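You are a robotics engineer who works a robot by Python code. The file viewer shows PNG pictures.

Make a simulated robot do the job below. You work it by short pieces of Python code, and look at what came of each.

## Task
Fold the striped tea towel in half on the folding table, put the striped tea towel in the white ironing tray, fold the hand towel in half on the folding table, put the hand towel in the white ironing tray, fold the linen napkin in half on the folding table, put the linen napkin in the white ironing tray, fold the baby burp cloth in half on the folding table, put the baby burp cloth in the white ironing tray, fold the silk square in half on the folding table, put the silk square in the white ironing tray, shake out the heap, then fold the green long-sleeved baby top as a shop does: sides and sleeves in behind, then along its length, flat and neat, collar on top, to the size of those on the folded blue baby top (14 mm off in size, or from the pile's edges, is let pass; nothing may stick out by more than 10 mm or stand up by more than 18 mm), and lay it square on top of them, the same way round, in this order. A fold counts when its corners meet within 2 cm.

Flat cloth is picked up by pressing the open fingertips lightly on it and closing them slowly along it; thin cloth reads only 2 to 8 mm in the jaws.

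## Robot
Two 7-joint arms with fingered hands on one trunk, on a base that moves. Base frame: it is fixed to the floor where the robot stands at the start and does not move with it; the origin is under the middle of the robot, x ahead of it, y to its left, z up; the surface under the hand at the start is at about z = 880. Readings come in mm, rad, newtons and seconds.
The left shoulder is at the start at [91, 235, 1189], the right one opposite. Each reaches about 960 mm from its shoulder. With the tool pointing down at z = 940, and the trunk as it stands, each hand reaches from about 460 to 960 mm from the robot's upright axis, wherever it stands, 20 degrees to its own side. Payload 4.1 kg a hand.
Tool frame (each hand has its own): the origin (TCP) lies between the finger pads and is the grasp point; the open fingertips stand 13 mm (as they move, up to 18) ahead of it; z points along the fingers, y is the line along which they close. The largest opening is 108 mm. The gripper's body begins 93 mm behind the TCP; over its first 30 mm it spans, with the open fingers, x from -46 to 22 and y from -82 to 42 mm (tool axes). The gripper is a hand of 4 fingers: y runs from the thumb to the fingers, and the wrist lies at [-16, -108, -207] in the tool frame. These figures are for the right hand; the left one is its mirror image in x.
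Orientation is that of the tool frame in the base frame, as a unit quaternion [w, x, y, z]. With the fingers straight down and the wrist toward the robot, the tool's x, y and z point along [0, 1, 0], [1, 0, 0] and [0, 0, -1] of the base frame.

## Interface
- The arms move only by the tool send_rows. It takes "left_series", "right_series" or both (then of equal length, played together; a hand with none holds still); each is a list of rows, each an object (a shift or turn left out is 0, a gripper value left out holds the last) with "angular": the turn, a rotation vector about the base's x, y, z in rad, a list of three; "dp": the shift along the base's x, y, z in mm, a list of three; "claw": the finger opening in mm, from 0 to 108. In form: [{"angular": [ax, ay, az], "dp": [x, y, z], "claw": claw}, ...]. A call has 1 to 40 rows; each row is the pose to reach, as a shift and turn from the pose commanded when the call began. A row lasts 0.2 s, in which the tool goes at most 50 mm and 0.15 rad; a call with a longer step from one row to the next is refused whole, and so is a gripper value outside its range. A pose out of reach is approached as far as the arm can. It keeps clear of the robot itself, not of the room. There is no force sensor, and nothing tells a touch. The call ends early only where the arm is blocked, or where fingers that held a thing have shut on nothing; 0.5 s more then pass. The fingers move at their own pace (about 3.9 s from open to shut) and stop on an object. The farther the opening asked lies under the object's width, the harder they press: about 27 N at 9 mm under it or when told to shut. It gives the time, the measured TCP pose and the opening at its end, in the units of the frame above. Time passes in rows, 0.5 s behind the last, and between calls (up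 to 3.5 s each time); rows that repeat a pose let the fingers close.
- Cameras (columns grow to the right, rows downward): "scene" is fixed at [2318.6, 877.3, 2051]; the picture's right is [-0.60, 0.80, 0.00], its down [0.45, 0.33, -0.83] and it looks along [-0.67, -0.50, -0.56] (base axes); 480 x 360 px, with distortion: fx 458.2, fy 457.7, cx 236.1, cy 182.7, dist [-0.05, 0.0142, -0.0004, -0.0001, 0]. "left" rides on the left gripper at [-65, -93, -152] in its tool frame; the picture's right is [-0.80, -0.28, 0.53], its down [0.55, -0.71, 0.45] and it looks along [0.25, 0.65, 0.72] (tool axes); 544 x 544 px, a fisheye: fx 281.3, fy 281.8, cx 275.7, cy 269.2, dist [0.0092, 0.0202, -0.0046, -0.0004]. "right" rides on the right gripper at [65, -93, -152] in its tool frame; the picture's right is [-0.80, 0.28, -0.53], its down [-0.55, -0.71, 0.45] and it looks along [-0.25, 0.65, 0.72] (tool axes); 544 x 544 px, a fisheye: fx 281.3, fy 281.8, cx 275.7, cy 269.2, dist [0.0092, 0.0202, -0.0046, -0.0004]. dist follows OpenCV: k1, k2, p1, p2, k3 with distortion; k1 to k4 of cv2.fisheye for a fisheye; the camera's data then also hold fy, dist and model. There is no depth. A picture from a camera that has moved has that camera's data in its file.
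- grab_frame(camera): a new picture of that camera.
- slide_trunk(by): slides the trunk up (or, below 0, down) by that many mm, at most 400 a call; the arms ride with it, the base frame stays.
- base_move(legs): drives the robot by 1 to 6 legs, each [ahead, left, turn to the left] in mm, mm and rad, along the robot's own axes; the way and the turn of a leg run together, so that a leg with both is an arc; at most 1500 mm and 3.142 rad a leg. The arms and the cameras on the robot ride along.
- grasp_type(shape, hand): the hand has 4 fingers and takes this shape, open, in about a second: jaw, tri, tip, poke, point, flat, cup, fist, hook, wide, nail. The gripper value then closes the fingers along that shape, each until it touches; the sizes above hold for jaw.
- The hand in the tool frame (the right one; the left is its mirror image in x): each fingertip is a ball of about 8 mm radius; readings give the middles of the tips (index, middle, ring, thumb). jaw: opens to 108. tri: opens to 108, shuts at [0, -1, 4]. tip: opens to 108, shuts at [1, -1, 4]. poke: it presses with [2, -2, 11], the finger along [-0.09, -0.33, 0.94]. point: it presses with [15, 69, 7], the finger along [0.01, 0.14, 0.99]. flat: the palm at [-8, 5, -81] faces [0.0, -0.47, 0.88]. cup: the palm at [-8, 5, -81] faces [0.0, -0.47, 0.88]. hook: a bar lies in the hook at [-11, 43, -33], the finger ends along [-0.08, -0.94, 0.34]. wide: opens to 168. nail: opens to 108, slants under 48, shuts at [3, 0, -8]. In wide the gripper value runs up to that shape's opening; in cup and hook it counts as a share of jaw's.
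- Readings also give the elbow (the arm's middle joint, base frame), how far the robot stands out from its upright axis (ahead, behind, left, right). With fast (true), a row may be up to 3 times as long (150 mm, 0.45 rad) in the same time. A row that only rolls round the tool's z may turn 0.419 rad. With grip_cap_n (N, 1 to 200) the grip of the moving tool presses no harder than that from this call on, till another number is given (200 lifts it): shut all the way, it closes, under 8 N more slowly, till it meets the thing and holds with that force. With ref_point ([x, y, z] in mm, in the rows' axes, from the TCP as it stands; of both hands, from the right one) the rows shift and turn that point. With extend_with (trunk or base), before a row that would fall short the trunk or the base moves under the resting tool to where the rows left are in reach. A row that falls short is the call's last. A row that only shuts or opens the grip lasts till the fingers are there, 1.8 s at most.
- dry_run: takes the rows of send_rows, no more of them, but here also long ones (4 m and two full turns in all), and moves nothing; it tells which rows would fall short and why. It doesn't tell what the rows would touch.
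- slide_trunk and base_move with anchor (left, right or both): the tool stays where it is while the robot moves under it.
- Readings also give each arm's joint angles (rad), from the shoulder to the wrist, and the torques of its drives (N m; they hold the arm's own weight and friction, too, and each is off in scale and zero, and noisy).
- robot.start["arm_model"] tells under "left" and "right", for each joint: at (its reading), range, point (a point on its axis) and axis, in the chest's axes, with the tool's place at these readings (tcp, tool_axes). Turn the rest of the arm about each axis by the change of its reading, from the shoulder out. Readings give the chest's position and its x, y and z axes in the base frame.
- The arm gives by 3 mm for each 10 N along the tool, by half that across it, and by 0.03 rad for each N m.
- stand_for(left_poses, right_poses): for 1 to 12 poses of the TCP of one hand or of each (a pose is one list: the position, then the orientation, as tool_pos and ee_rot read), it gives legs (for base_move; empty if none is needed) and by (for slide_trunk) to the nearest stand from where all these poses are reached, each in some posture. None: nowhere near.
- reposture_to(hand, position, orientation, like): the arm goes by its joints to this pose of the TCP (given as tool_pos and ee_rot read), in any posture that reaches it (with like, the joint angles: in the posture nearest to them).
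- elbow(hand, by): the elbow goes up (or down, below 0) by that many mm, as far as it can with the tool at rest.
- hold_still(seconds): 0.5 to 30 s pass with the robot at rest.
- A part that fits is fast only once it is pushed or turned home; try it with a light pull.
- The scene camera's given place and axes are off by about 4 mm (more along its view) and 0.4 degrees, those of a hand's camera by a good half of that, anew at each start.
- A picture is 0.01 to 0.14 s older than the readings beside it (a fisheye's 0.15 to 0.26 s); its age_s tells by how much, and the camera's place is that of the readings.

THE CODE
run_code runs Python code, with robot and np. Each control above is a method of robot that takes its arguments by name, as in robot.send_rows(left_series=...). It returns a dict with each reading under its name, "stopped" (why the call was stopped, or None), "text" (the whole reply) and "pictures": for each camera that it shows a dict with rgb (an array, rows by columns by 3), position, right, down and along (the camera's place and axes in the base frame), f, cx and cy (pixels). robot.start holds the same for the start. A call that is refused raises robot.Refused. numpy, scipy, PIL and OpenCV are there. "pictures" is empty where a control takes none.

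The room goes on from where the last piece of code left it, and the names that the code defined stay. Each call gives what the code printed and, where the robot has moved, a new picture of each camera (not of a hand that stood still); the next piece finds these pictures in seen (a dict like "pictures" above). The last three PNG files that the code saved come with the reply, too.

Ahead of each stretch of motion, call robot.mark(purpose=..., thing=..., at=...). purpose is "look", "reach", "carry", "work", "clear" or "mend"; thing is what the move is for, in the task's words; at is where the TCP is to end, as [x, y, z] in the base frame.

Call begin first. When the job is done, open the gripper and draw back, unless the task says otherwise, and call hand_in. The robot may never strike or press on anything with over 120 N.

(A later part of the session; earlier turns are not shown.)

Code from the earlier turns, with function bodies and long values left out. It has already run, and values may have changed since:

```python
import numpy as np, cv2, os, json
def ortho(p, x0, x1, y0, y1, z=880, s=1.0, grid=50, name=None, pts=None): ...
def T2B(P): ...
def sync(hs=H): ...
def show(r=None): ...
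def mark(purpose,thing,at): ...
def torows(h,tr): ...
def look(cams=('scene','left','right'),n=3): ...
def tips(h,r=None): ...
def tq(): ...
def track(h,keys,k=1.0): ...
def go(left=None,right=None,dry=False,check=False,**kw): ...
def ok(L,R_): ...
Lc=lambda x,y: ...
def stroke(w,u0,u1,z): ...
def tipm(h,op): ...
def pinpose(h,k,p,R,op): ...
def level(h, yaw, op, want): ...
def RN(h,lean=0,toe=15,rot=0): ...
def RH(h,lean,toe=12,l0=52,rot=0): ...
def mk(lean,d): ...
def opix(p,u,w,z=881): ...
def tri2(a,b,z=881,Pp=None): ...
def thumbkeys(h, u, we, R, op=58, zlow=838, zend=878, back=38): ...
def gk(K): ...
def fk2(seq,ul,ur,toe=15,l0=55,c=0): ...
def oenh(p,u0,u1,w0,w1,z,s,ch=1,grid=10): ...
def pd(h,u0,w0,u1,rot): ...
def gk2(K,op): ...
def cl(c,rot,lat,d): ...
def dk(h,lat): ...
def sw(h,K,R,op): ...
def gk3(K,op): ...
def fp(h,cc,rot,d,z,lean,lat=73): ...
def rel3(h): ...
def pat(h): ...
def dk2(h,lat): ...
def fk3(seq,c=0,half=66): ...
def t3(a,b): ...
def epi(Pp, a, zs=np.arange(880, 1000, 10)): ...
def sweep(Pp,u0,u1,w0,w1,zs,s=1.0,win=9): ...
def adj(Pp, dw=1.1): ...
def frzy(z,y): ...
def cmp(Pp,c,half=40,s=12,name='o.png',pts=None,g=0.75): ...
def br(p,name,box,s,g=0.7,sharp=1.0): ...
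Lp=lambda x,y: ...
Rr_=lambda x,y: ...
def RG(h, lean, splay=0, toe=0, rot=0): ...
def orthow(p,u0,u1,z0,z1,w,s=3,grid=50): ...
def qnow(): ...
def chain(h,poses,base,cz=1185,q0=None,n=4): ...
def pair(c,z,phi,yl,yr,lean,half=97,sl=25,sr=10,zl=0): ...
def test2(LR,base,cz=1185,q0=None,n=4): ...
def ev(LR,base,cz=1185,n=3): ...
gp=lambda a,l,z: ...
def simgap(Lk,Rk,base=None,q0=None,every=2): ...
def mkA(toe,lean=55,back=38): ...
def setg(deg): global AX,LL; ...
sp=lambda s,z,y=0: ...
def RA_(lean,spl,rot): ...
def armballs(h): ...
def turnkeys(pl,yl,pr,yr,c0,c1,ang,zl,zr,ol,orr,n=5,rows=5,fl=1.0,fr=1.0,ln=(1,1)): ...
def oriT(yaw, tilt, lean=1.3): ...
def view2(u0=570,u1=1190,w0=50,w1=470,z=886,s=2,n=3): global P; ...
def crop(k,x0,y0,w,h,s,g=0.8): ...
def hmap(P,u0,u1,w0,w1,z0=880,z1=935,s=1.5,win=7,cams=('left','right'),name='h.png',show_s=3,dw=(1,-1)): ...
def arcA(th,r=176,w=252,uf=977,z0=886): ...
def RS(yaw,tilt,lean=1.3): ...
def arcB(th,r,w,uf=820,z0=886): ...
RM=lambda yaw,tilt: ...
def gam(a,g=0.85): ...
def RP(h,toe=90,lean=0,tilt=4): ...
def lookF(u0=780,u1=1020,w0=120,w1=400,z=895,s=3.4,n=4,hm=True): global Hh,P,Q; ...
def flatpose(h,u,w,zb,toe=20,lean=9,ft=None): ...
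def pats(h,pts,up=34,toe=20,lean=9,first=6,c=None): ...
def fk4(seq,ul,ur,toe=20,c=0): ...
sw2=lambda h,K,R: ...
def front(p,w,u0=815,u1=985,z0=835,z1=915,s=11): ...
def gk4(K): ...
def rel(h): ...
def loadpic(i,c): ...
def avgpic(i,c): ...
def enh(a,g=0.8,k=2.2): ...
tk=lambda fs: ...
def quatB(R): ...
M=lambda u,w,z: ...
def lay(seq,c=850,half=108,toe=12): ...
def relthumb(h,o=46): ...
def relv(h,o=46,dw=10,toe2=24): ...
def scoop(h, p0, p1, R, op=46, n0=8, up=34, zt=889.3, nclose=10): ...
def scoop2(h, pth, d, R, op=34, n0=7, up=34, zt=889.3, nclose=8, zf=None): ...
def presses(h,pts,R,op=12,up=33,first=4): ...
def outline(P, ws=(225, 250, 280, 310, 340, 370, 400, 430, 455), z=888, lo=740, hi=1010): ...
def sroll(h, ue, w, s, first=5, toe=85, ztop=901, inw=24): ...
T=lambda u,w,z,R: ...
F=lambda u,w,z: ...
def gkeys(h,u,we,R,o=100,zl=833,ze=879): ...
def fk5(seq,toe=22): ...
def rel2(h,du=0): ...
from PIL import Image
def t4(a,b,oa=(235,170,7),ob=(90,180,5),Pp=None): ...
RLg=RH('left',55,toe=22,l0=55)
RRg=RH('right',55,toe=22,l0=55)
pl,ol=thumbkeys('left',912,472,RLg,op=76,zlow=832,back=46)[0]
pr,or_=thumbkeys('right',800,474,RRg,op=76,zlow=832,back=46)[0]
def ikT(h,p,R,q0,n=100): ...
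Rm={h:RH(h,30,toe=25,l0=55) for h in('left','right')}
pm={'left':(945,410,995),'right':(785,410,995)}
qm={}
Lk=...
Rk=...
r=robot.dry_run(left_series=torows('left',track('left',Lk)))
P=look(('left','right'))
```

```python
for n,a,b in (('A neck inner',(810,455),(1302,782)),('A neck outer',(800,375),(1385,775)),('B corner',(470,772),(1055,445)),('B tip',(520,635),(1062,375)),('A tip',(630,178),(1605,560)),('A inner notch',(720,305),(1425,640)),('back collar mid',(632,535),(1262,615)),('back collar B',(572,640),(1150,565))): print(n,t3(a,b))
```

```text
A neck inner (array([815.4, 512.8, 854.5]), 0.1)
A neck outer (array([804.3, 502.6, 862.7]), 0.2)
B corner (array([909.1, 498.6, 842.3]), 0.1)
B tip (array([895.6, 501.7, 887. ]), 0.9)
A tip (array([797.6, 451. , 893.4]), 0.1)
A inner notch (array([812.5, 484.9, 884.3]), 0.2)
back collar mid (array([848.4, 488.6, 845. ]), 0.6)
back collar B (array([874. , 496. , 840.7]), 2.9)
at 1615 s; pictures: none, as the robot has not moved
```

```python
pl,_=thumbkeys('left',911,472,RLg,op=76,zlow=826,back=46)[0]; pr,_=thumbkeys('right',799.5,474,RRg,op=76,zlow=830,back=46)[0]
Lk=[(5,(928,505,958),RH('left',50,toe=22,l0=55),60),(3,(908,532,905),RLg,74),(3,pl+[0,6,0],None,84)]+gkeys('left',911,472,RLg,zl=826)
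Rk=[(5,(794,505,958),RH('right',50,toe=22,l0=55),60),(3,(805,534,905),RRg,74),(3,pr+[0,8,0],None,84)]+gkeys('right',799.5,474,RRg,zl=831)
Lk[3]=(3,)+Lk[3][1:]; Rk[3]=(3,)+Rk[3][1:]
for K in (Lk,Rk): print([(k[0],None if k[1] is None else np.round(k[1]).tolist(),k[3]) for k in K])
print(simgap(Lk,Rk),ok(Lk,Rk))
```

```text
[(5, [928, 505, 958], 60), (3, [908, 532, 905], 74), (3, [898.0, 514.0, 865.0], 84), (3, [893.0, 492.0, 874.0], 100), (3, [893.0, 456.0, 876.0], 100), (4, [897.0, 461.0, 907.0], 80), (6, [903.0, 468.0, 907.0], 48), (9, [911.0, 480.0, 888.0], 0), (3, None, 0)]
[(5, [794, 505, 958], 60), (3, [805, 534, 905], 74), (3, [813.0, 518.0, 869.0], 84), (3, [817.0, 494.0, 879.0], 100), (3, [817.0, 458.0, 881.0], 100), (4, [814.0, 463.0, 907.0], 80), (6, [808.0, 470.0, 907.0], 48), (9, [800.0, 482.0, 888.0], 0), (3, None, 0)]
('err', 0, 'mg', np.float64(0.08), 'min gap', 29, 'lowest elbow', 874) OK
at 1615 s; pictures: scene
```

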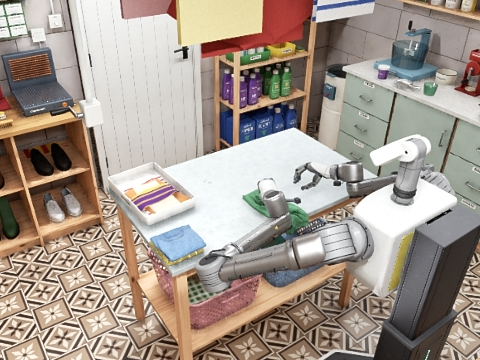

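```python
Rk=[(5,(794,505,958),RH('right',50,toe=22,l0=55),60),(3,(805,534,905),RRg,74),(3,pr+[0,8,0],None,84)]+gkeys('right',799.5,474,RRg,zl=831)
Rk[3]=(3,)+Rk[3][1:]
Lk=[(10,(950,490,970),RH('left',46,toe=22,l0=55),50),(10,(940,532,920),RLg,74),(8,(915,532,890),None,84),(3,pl+[0,6,0],None,88)]+gkeys('left',911,472,RLg,zl=826)
Lk[4]=(3,)+Lk[4][1:]
print(simgap(Lk,Rk),ok(Lk,Rk))
mark('reach','green long-sleeved baby top',(911,480,888))
r=go(Lk,Rk,check=True,grip_cap_n=12)
P=look(('left','right'))
cmp(P,(855,480,885),half=110,s=4,name='a.png')
```

```text
('err', 0, 'mg', np.float64(0.08), 'min gap', 47, 'lowest elbow', 868) OK
t 1629.1 stopped None base [880.4 998.1 -90. ] chest z 1179.8
  left [910.9 480.2 889.8] off cmd [0.  0.5 1.7] rot 0.011 open 0.0 q [ 0.33  0.68 -1.18  2.09 -1.1  -0.92  1.64]
  right [799.9 481.6 889.7] off cmd [ 0.3 -0.   1.6] rot 0.008 open 0.0 q [ 0.25  0.78 -1.08  2.13 -1.12 -0.83  1.69]
at 1630 s; pictures: scene, right, left, a.png
```

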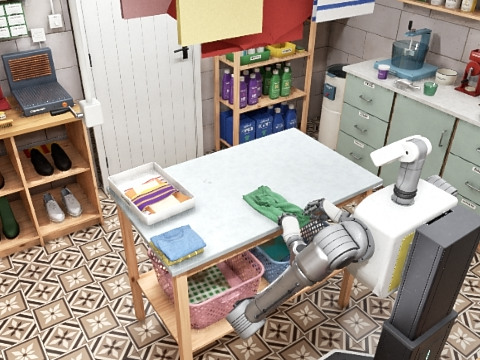

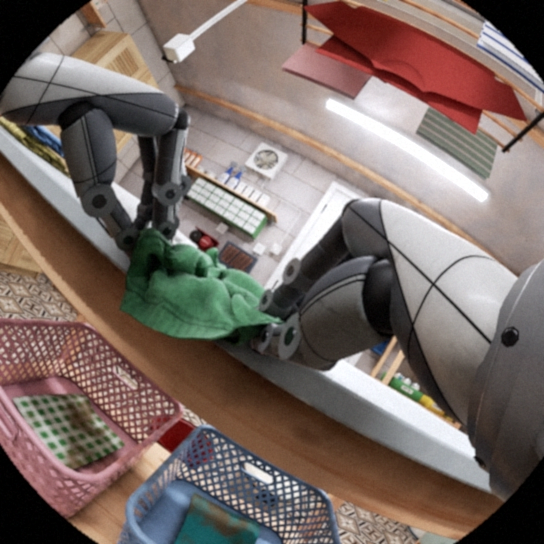

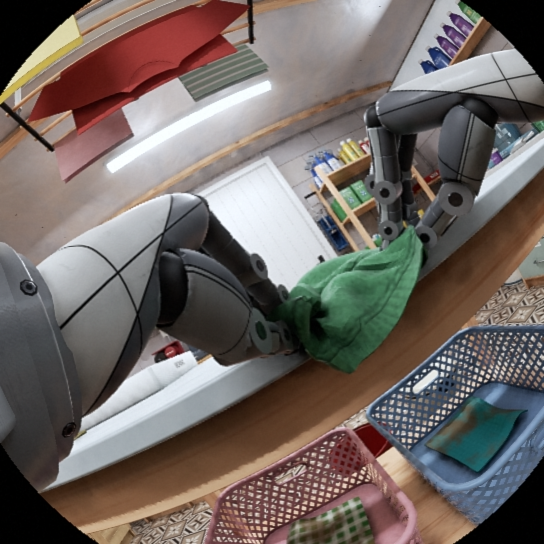

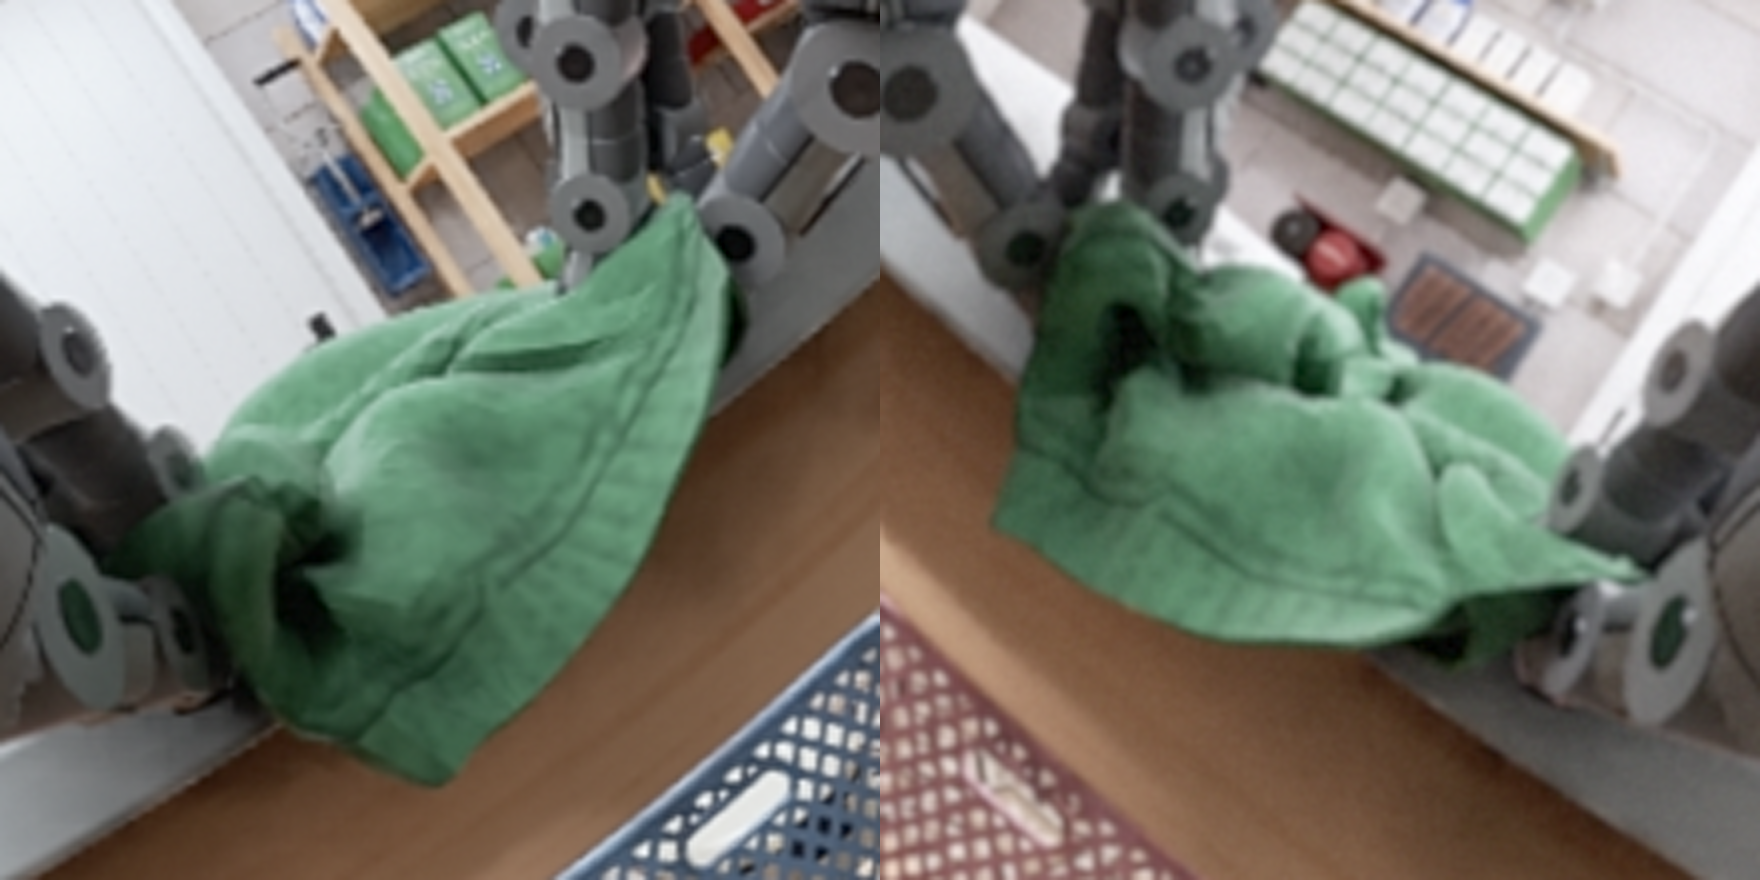

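```python
cmp(P,(803,485,890),half=45,s=10,name='a.png',pts=[tuple(t) for t in tips('right')],g=0.6)
cmp(P,(905,483,888),half=45,s=10,name='b.png',pts=[tuple(t) for t in tips('left')],g=0.6)
print(np.round(tips('right'),1),np.round(tips('left'),1))
```

```text
[[810.6 478.7 890.3]
 [794.  471.4 890.3]
 [775.6 470.7 889.7]
 [800.  484.4 879.3]] [[899.4 479.  890.2]
 [917.8 468.4 891.3]
 [934.9 469.5 890. ]
 [911.6 483.4 876.9]]
at 1630 s; pictures: a.png, b.png
```

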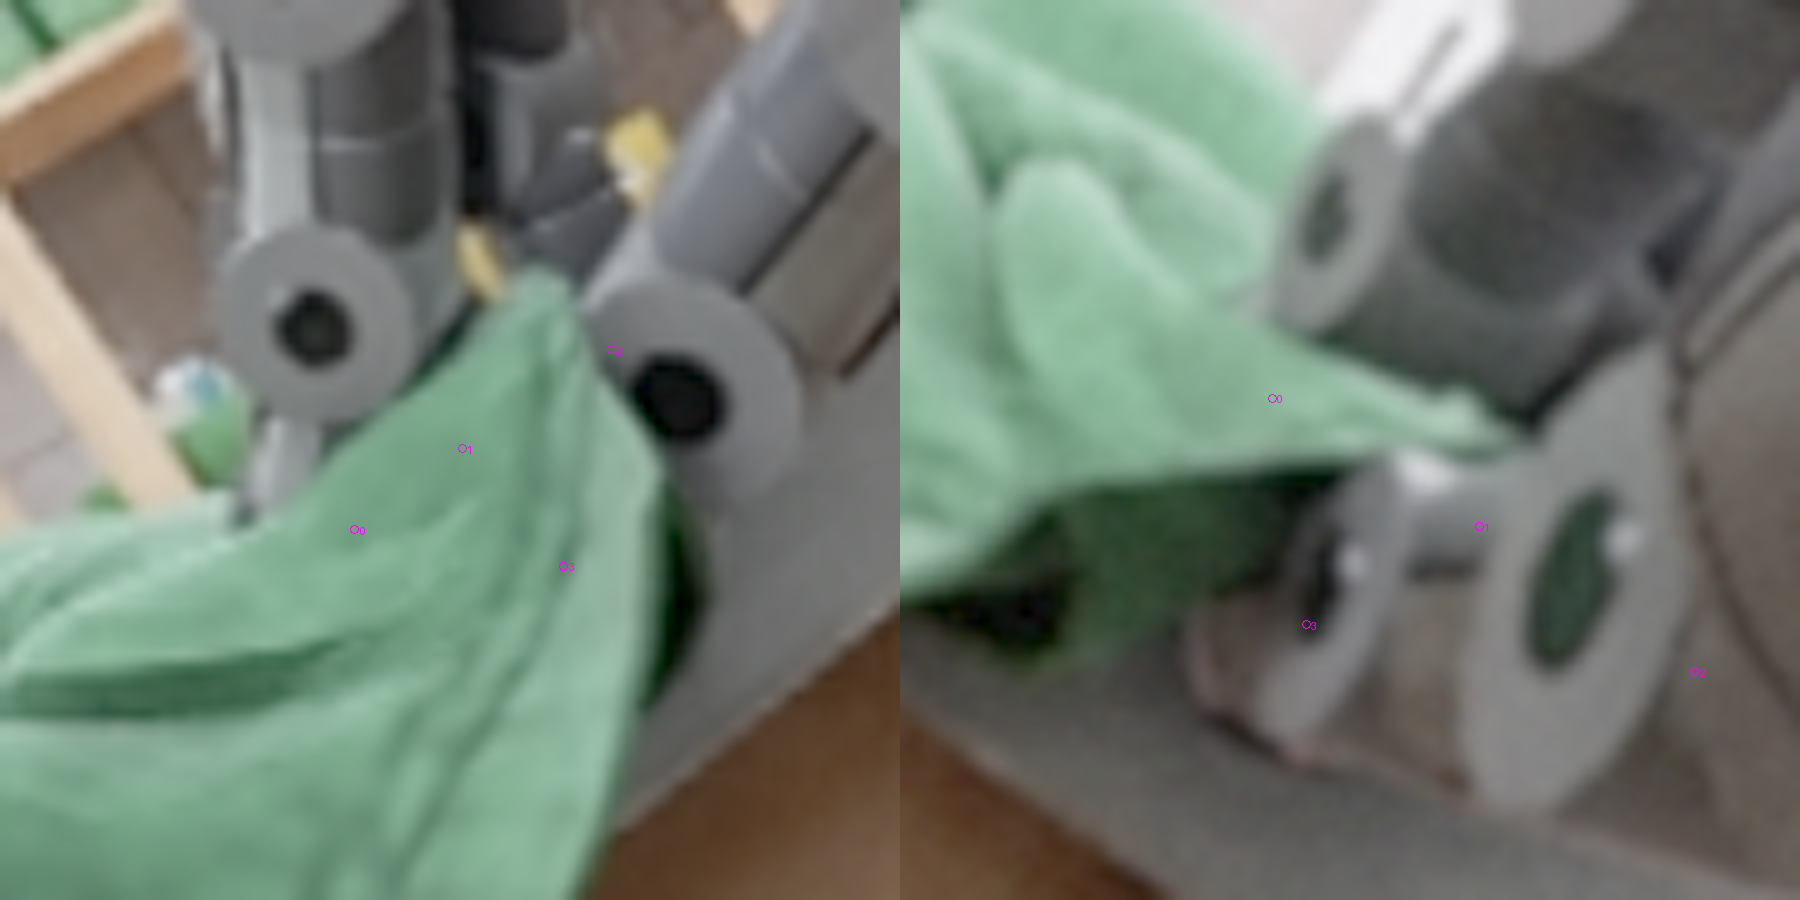

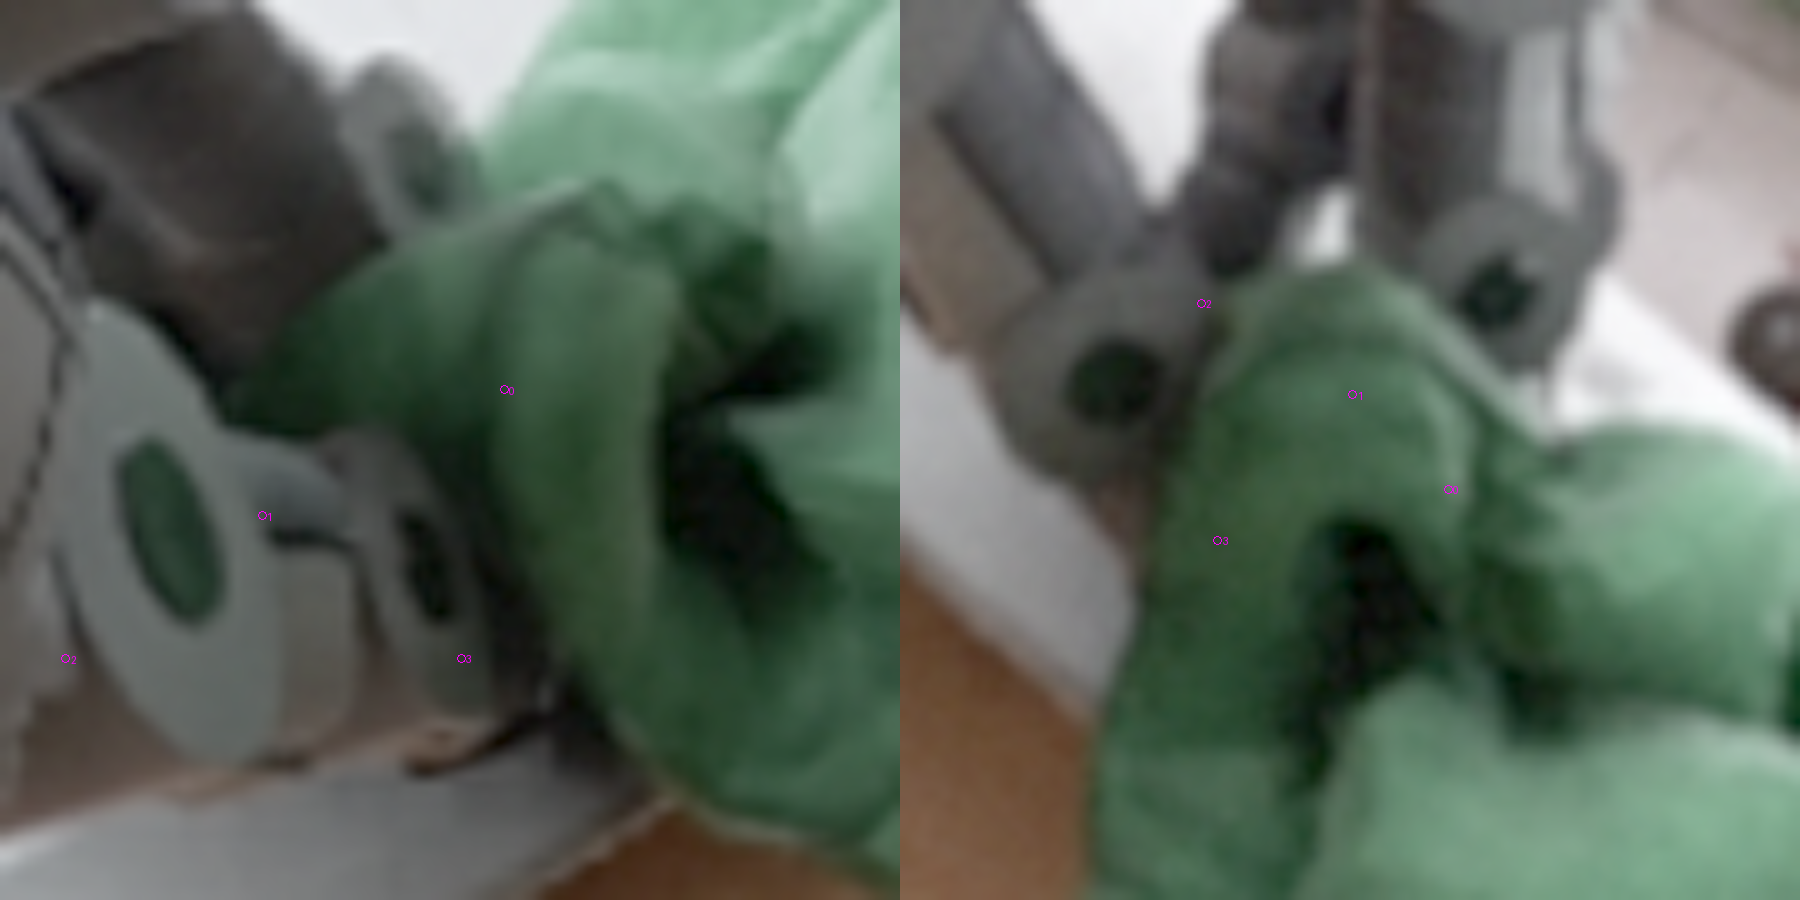

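```python
S=[(4,472,915,48,912,801,0),(3,453,948,37,915,803,1)]
Lk,Rk=fk5(S)
print(simgap(Lk,Rk))
mark('work','green long-sleeved baby top',(939,279,938))
r=go(Lk,Rk,check=True)
P=look(('left','right'))
cmp(P,(858,455,925),half=110,s=4,name='a.png',g=0.65)
```

```text
('err', 0, 'mg', np.float64(0.15), 'min gap', 64, 'lowest elbow', 889)
t 1631.8 stopped None base [880.4 998.1 -90. ] chest z 1179.9
  left [914.9 454.4 948.1] off cmd [-0.1  0.4  0.1] rot 0.008 open 0.0 q [ 0.56  0.71 -1.13  2.35 -0.39 -1.21  1.36]
  right [802.8 451.8 948.3] off cmd [-0.2 -0.2  0.3] rot 0.008 open 0.0 q [ 0.54  0.85 -1.1   2.38 -0.37 -1.12  1.4 ]
at 1632 s; pictures: scene, right, left, a.png
```

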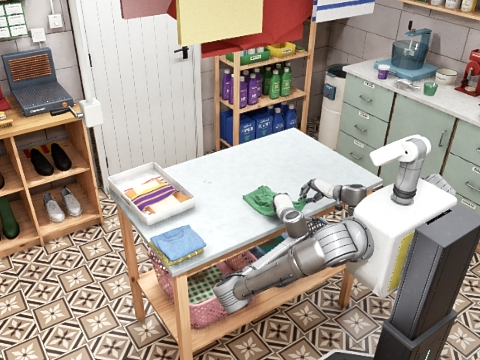

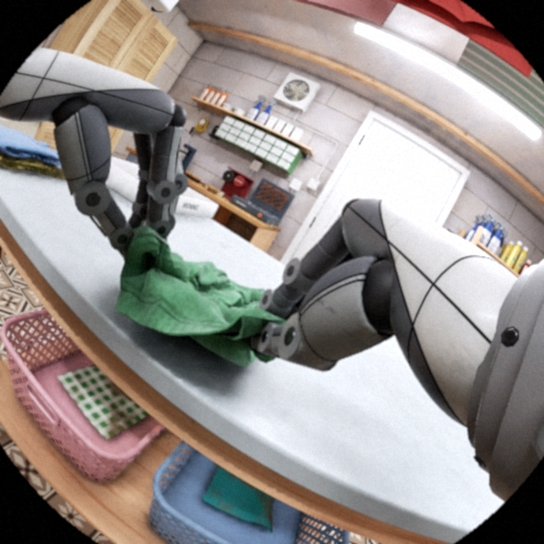

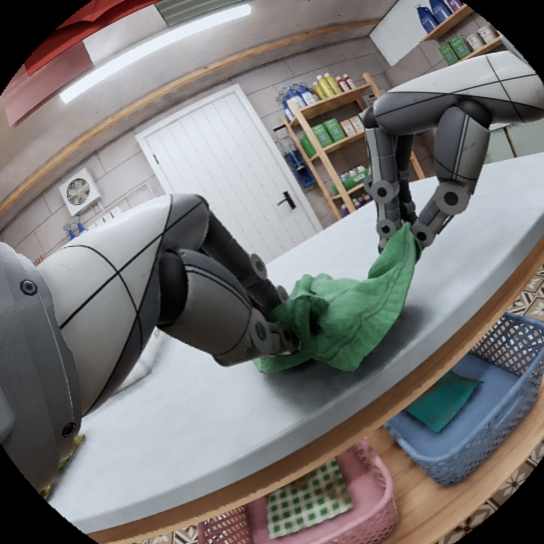

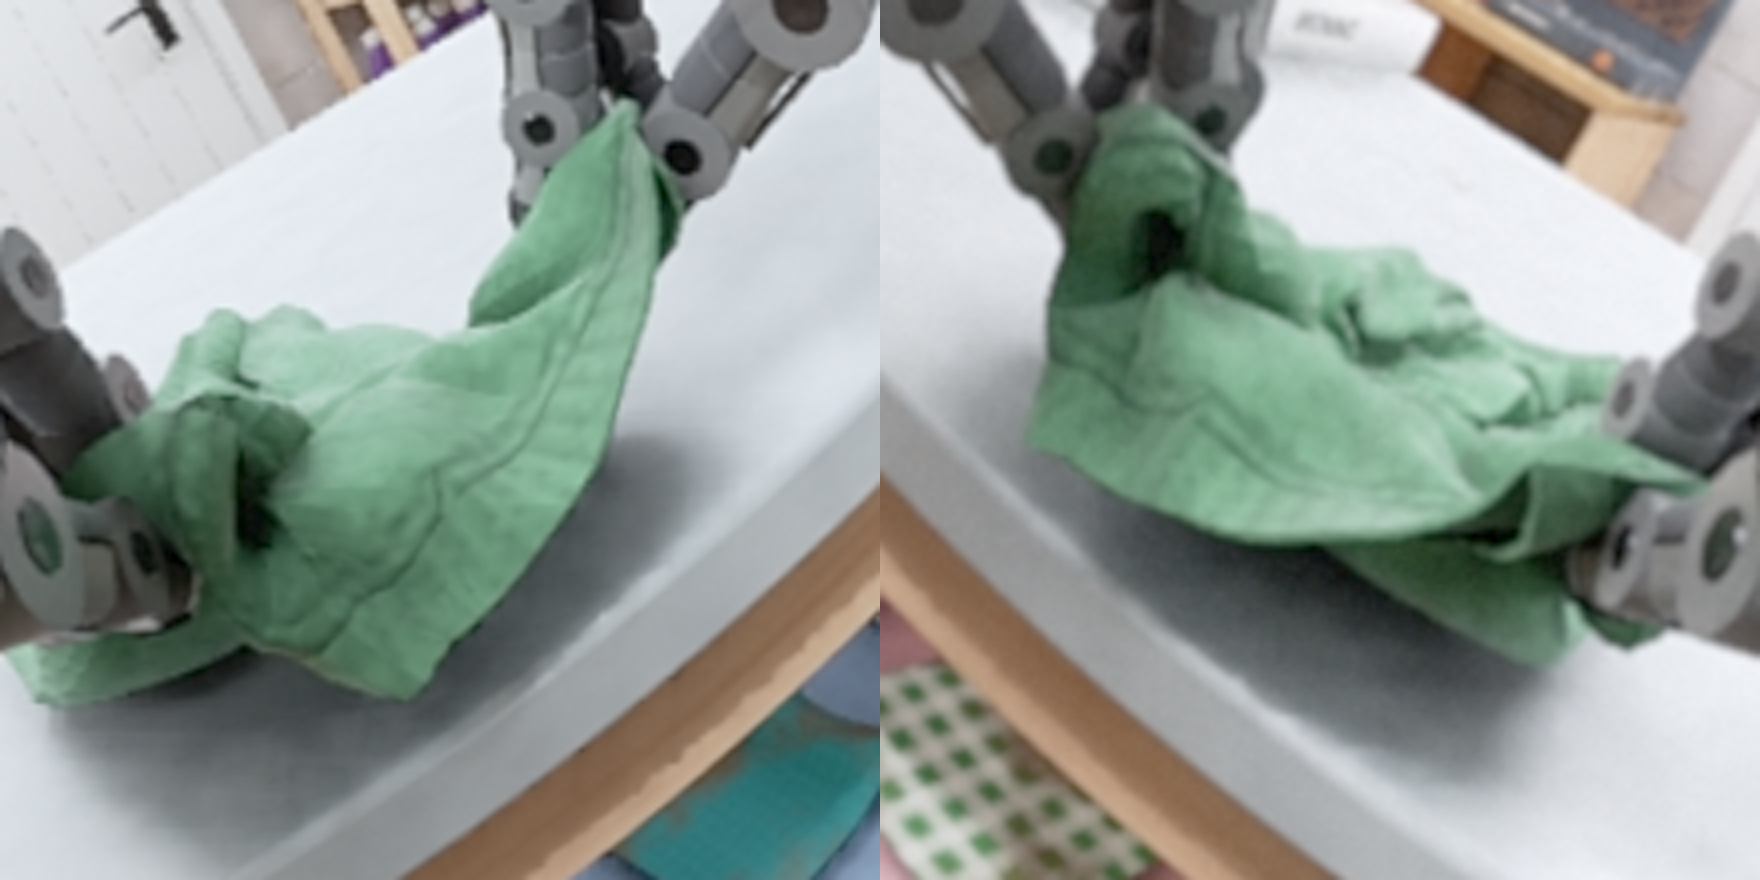

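```python
S=[(3,419,972,21,924,805,2),(3,381,976,5,932,808,3),(3,346,968,-10,936,812,4)]
Lk,Rk=fk5(S)
print(simgap(Lk,Rk))
r=go(Lk,Rk,check=True)
P=look(('left','right'))
cmp(P,(872,350,940),half=120,s=3.7,name='a.png',g=0.65)
```

```text
('err', 0, 'mg', np.float64(0.13), 'min gap', 67, 'lowest elbow', 953)
t 1634.2 stopped None base [880.4 998.1 -90. ] chest z 1179.6
  left [935.8 349.6 968.1] off cmd [-0.2 -0.4  0.1] rot 0.008 open 0.0 q [ 1.02  0.78 -0.88  1.98  1.02 -1.3   1.2 ]
  right [812.2 342.1 968.3] off cmd [0.2 0.1 0.3] rot 0.005 open 0.0 q [ 1.09  0.84 -0.97  1.96  1.08 -1.22  1.2 ]
at 1636 s; pictures: scene, right, left, a.png
```

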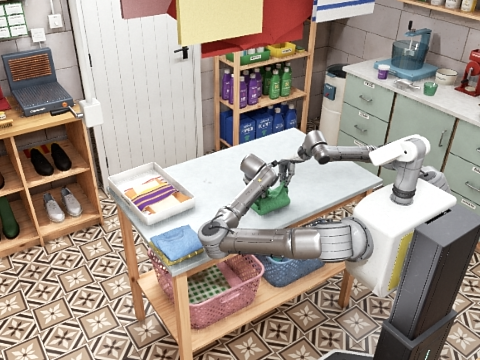

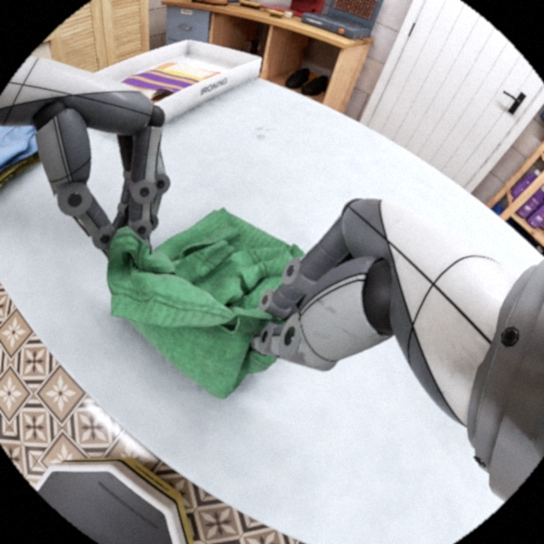

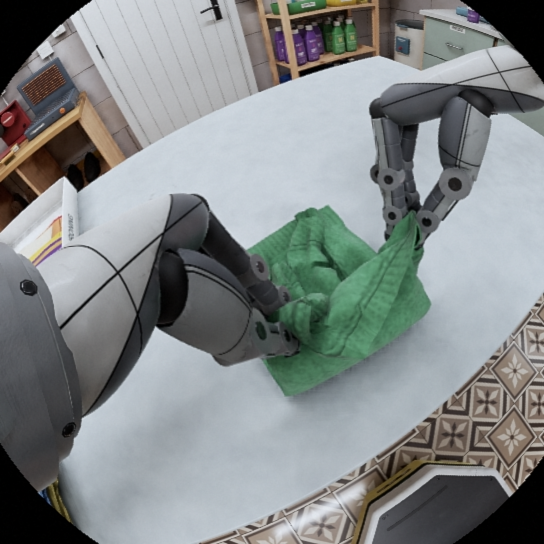

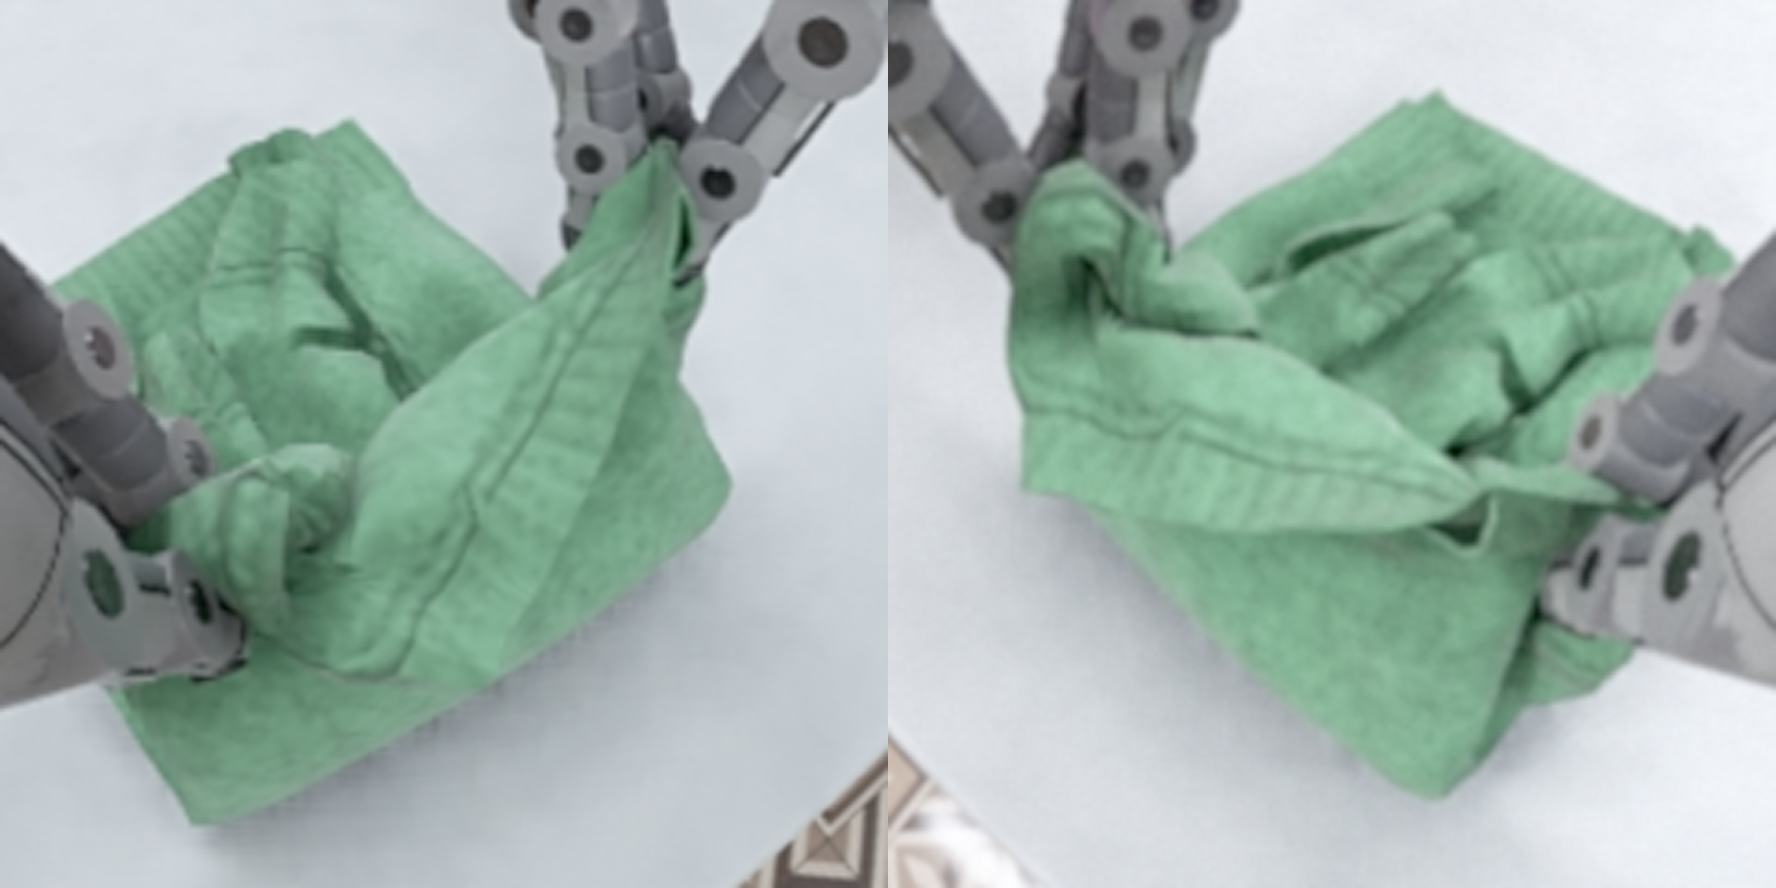

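```python
for n,a,b in (('neckB inner',(495,686),(1025,490)),('neckB outer',(400,675),(1025,410)),('crease A',(730,490),(1445,798)),('B tip',(240,478),(1105,195)),('collar mid',(478,492),(1180,425))): print(n,t3(a,b))
a=gam(ortho(P['left'],760,1000,180,420,888,3.4,grid=20),0.75); b=gam(ortho(P['right'],760,1000,180,420,888,3.4,grid=20),0.75)
Image.fromarray(np.hstack([a,b])).save('a.png')
```

```text
neckB inner (array([902.5, 400.7, 970. ]), 0.4)
neckB outer (array([914.3, 389.6, 969.6]), 0.3)
crease A (array([812.3, 392.5, 910.8]), 0.9)
B tip (array([920.3, 353.6, 993.2]), 0.7)
collar mid (array([885.4, 373.2, 975.8]), 1.2)
at 1636 s; pictures: a.png
```

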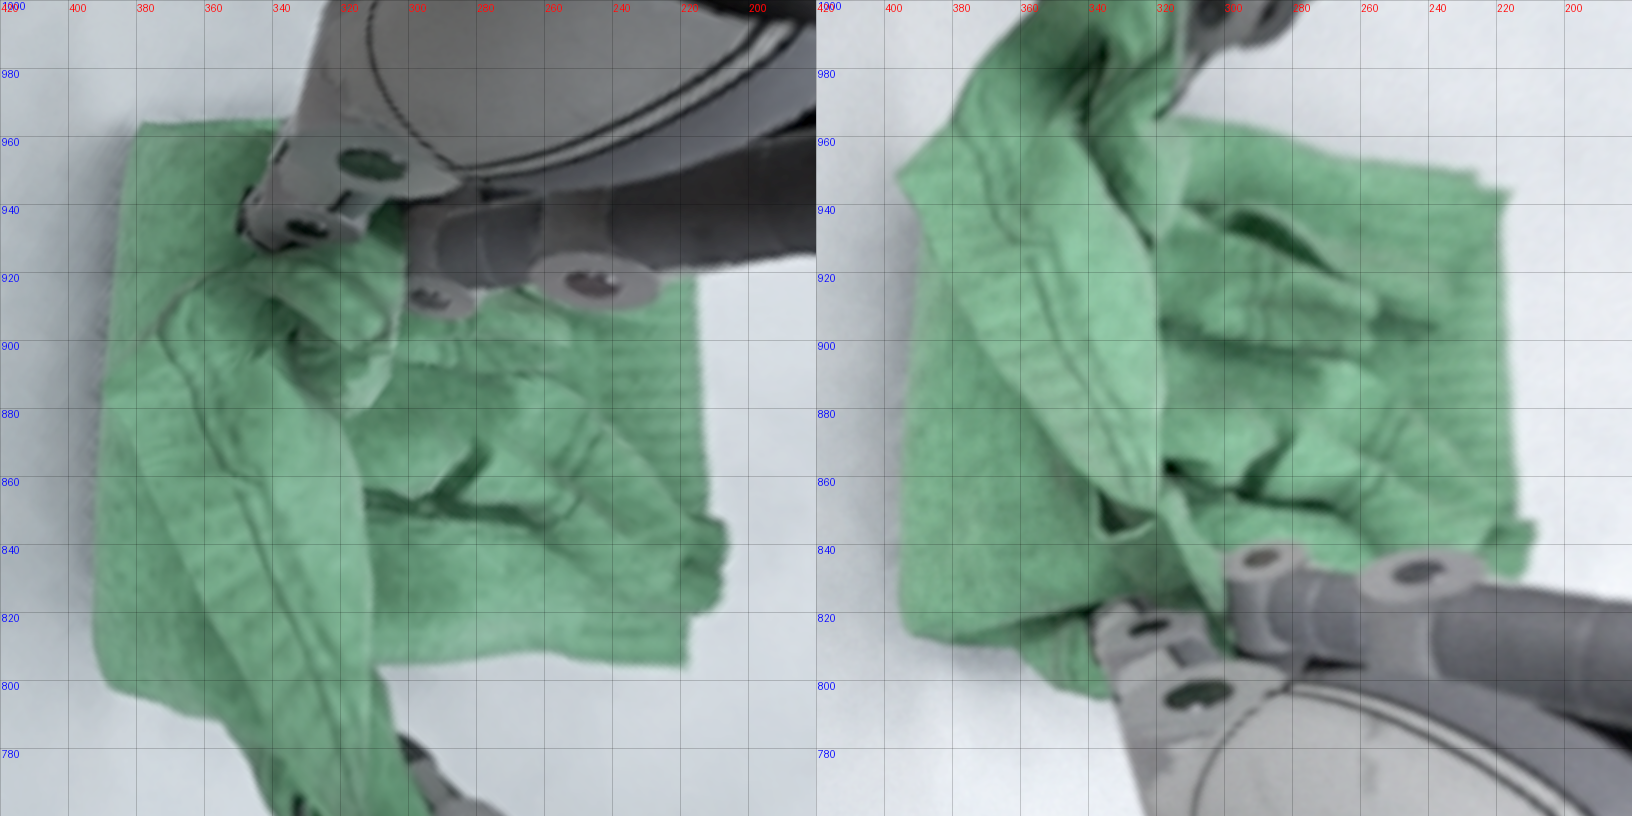

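```python
S=[(4,314,953,-24,938,816,6),(4,286,944,-30,940,819,9)]
Lk,Rk=fk5(S)
print(simgap(Lk,Rk))
r=go(Lk,Rk,check=True)
P=look(('left','right'))
cmp(P,(878,310,915),half=120,s=3.7,name='b.png',g=0.7)
a=gam(ortho(P['left'],760,1000,180,420,897,3.4,grid=20),0.75); b=gam(ortho(P['right'],760,1000,180,420,897,3.4,grid=20),0.75)
Image.fromarray(np.hstack([a,b])).save('a.png')
```

```text
('err', 0, 'mg', np.float64(0.62), 'min gap', 75, 'lowest elbow', 1085)
t 1638.6 stopped None base [880.4 998.1 -90. ] chest z 1178.8
  left [939.7 295.  944.2] off cmd [-0.3  0.   0.2] rot 0.003 open 0.0 q [ 1.17  0.64 -0.88  1.46  1.4  -1.41  0.94]
  right [819.3 277.  944.3] off cmd [ 0.3 -0.   0.3] rot 0.006 open 0.0 q [ 1.25  0.63 -0.98  1.36  1.49 -1.34  0.88]
at 1641 s; pictures: scene, right, left, b.png, a.png
```

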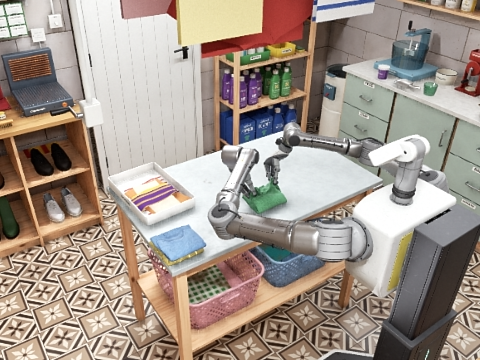

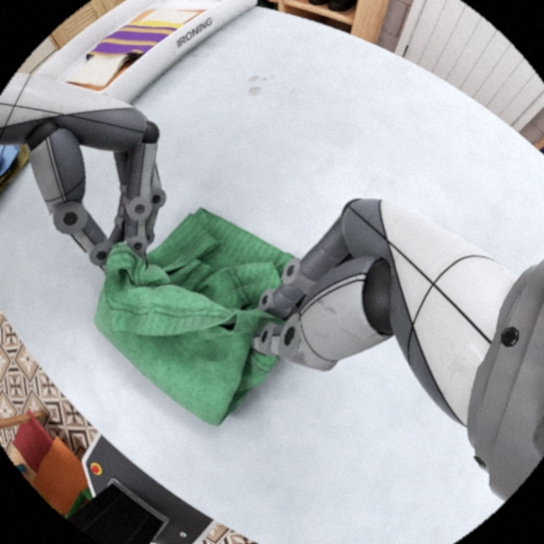

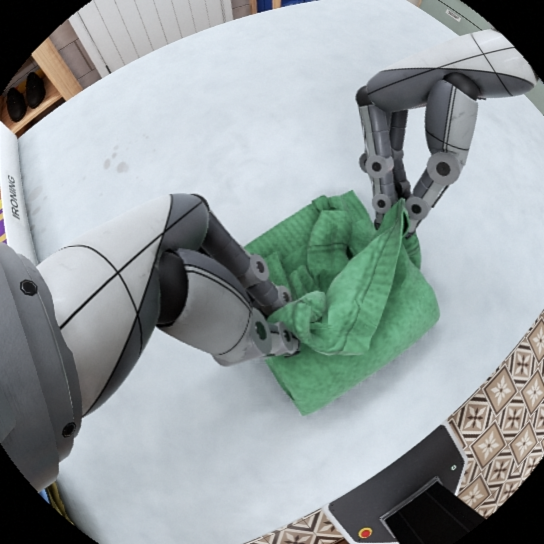

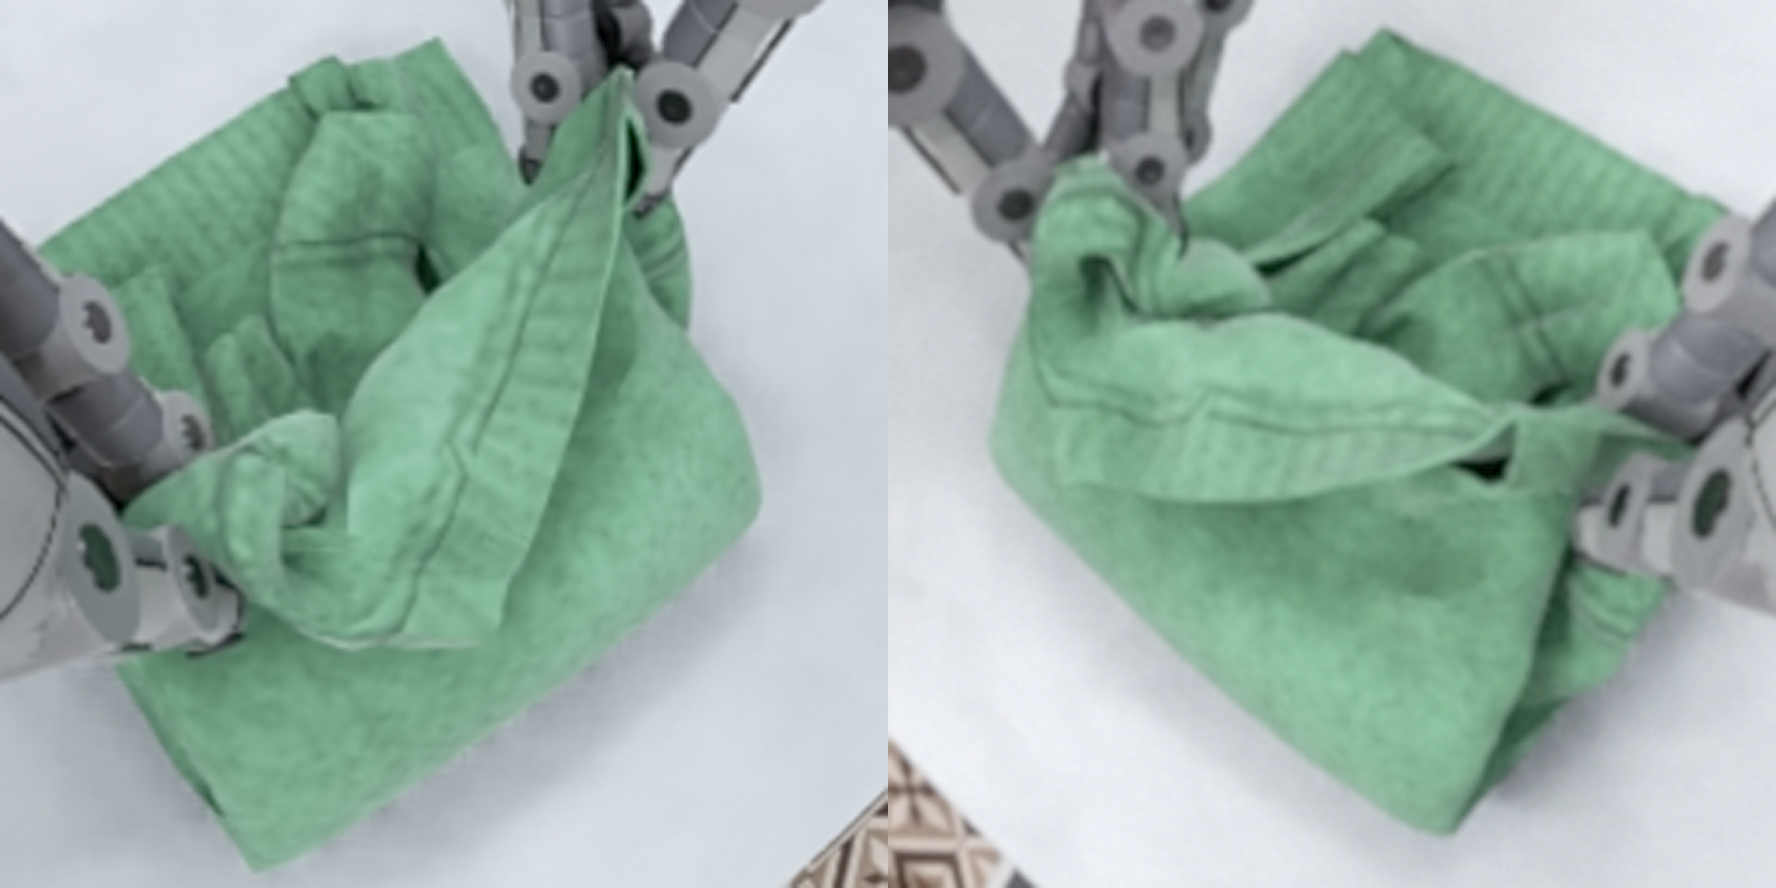

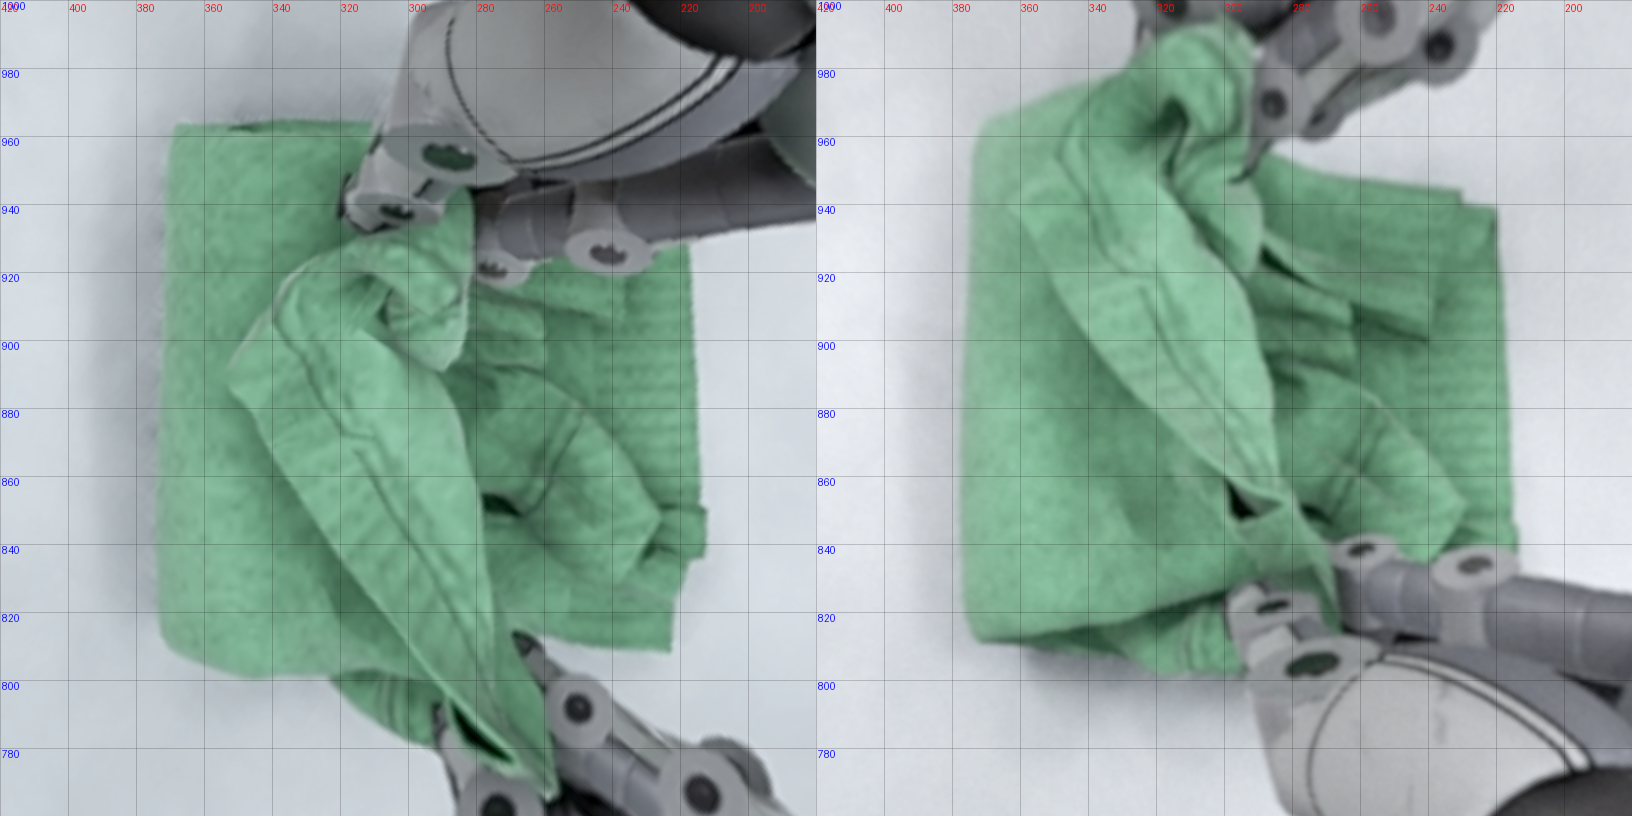

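```python
S=[(4,279,927,-32,942,821,9)]
Lk,Rk=fk5(S)
R0=Lk[-1][2]; m=np.array(Lk[-1][1])+R0@tipm('left',0)[1]
p1=pinpose('left',1,m+[0,-5,-1],R0,44)
Lk+=[(8,p1,R0,44),(1,None,None,44),(3,p1+[6,-12,28],None,44),(5,(965,305,995),RN('left',0,35),44)]
print(np.round(p1),simgap(Lk,Rk))
r=go(Lk,Rk,check=True)
P=look(('left','right'))
cmp(P,(878,310,915),half=110,s=4,name='b.png',g=0.7)
```

```text
[947. 302. 937.] ('err', 0, 'mg', np.float64(0.59), 'min gap', 75, 'lowest elbow', 1100)
t 1648.8 stopped None base [880.4 998.1 -90. ] chest z 1179.4
  left [964.6 304.9 995.2] off cmd [-0.4 -0.1  0.2] rot 0.008 open 43.4 q [ 1.14  0.81 -0.94  1.89  1.03 -1.25  0.65]
  right [821.8 269.5 926.6] off cmd [ 0.8 -0.5 -0.4] rot 0.009 open 0.0 q [ 1.25  0.58 -0.99  1.25  1.5  -1.34  0.83]
at 1649 s; pictures: scene, right, left, b.png
```

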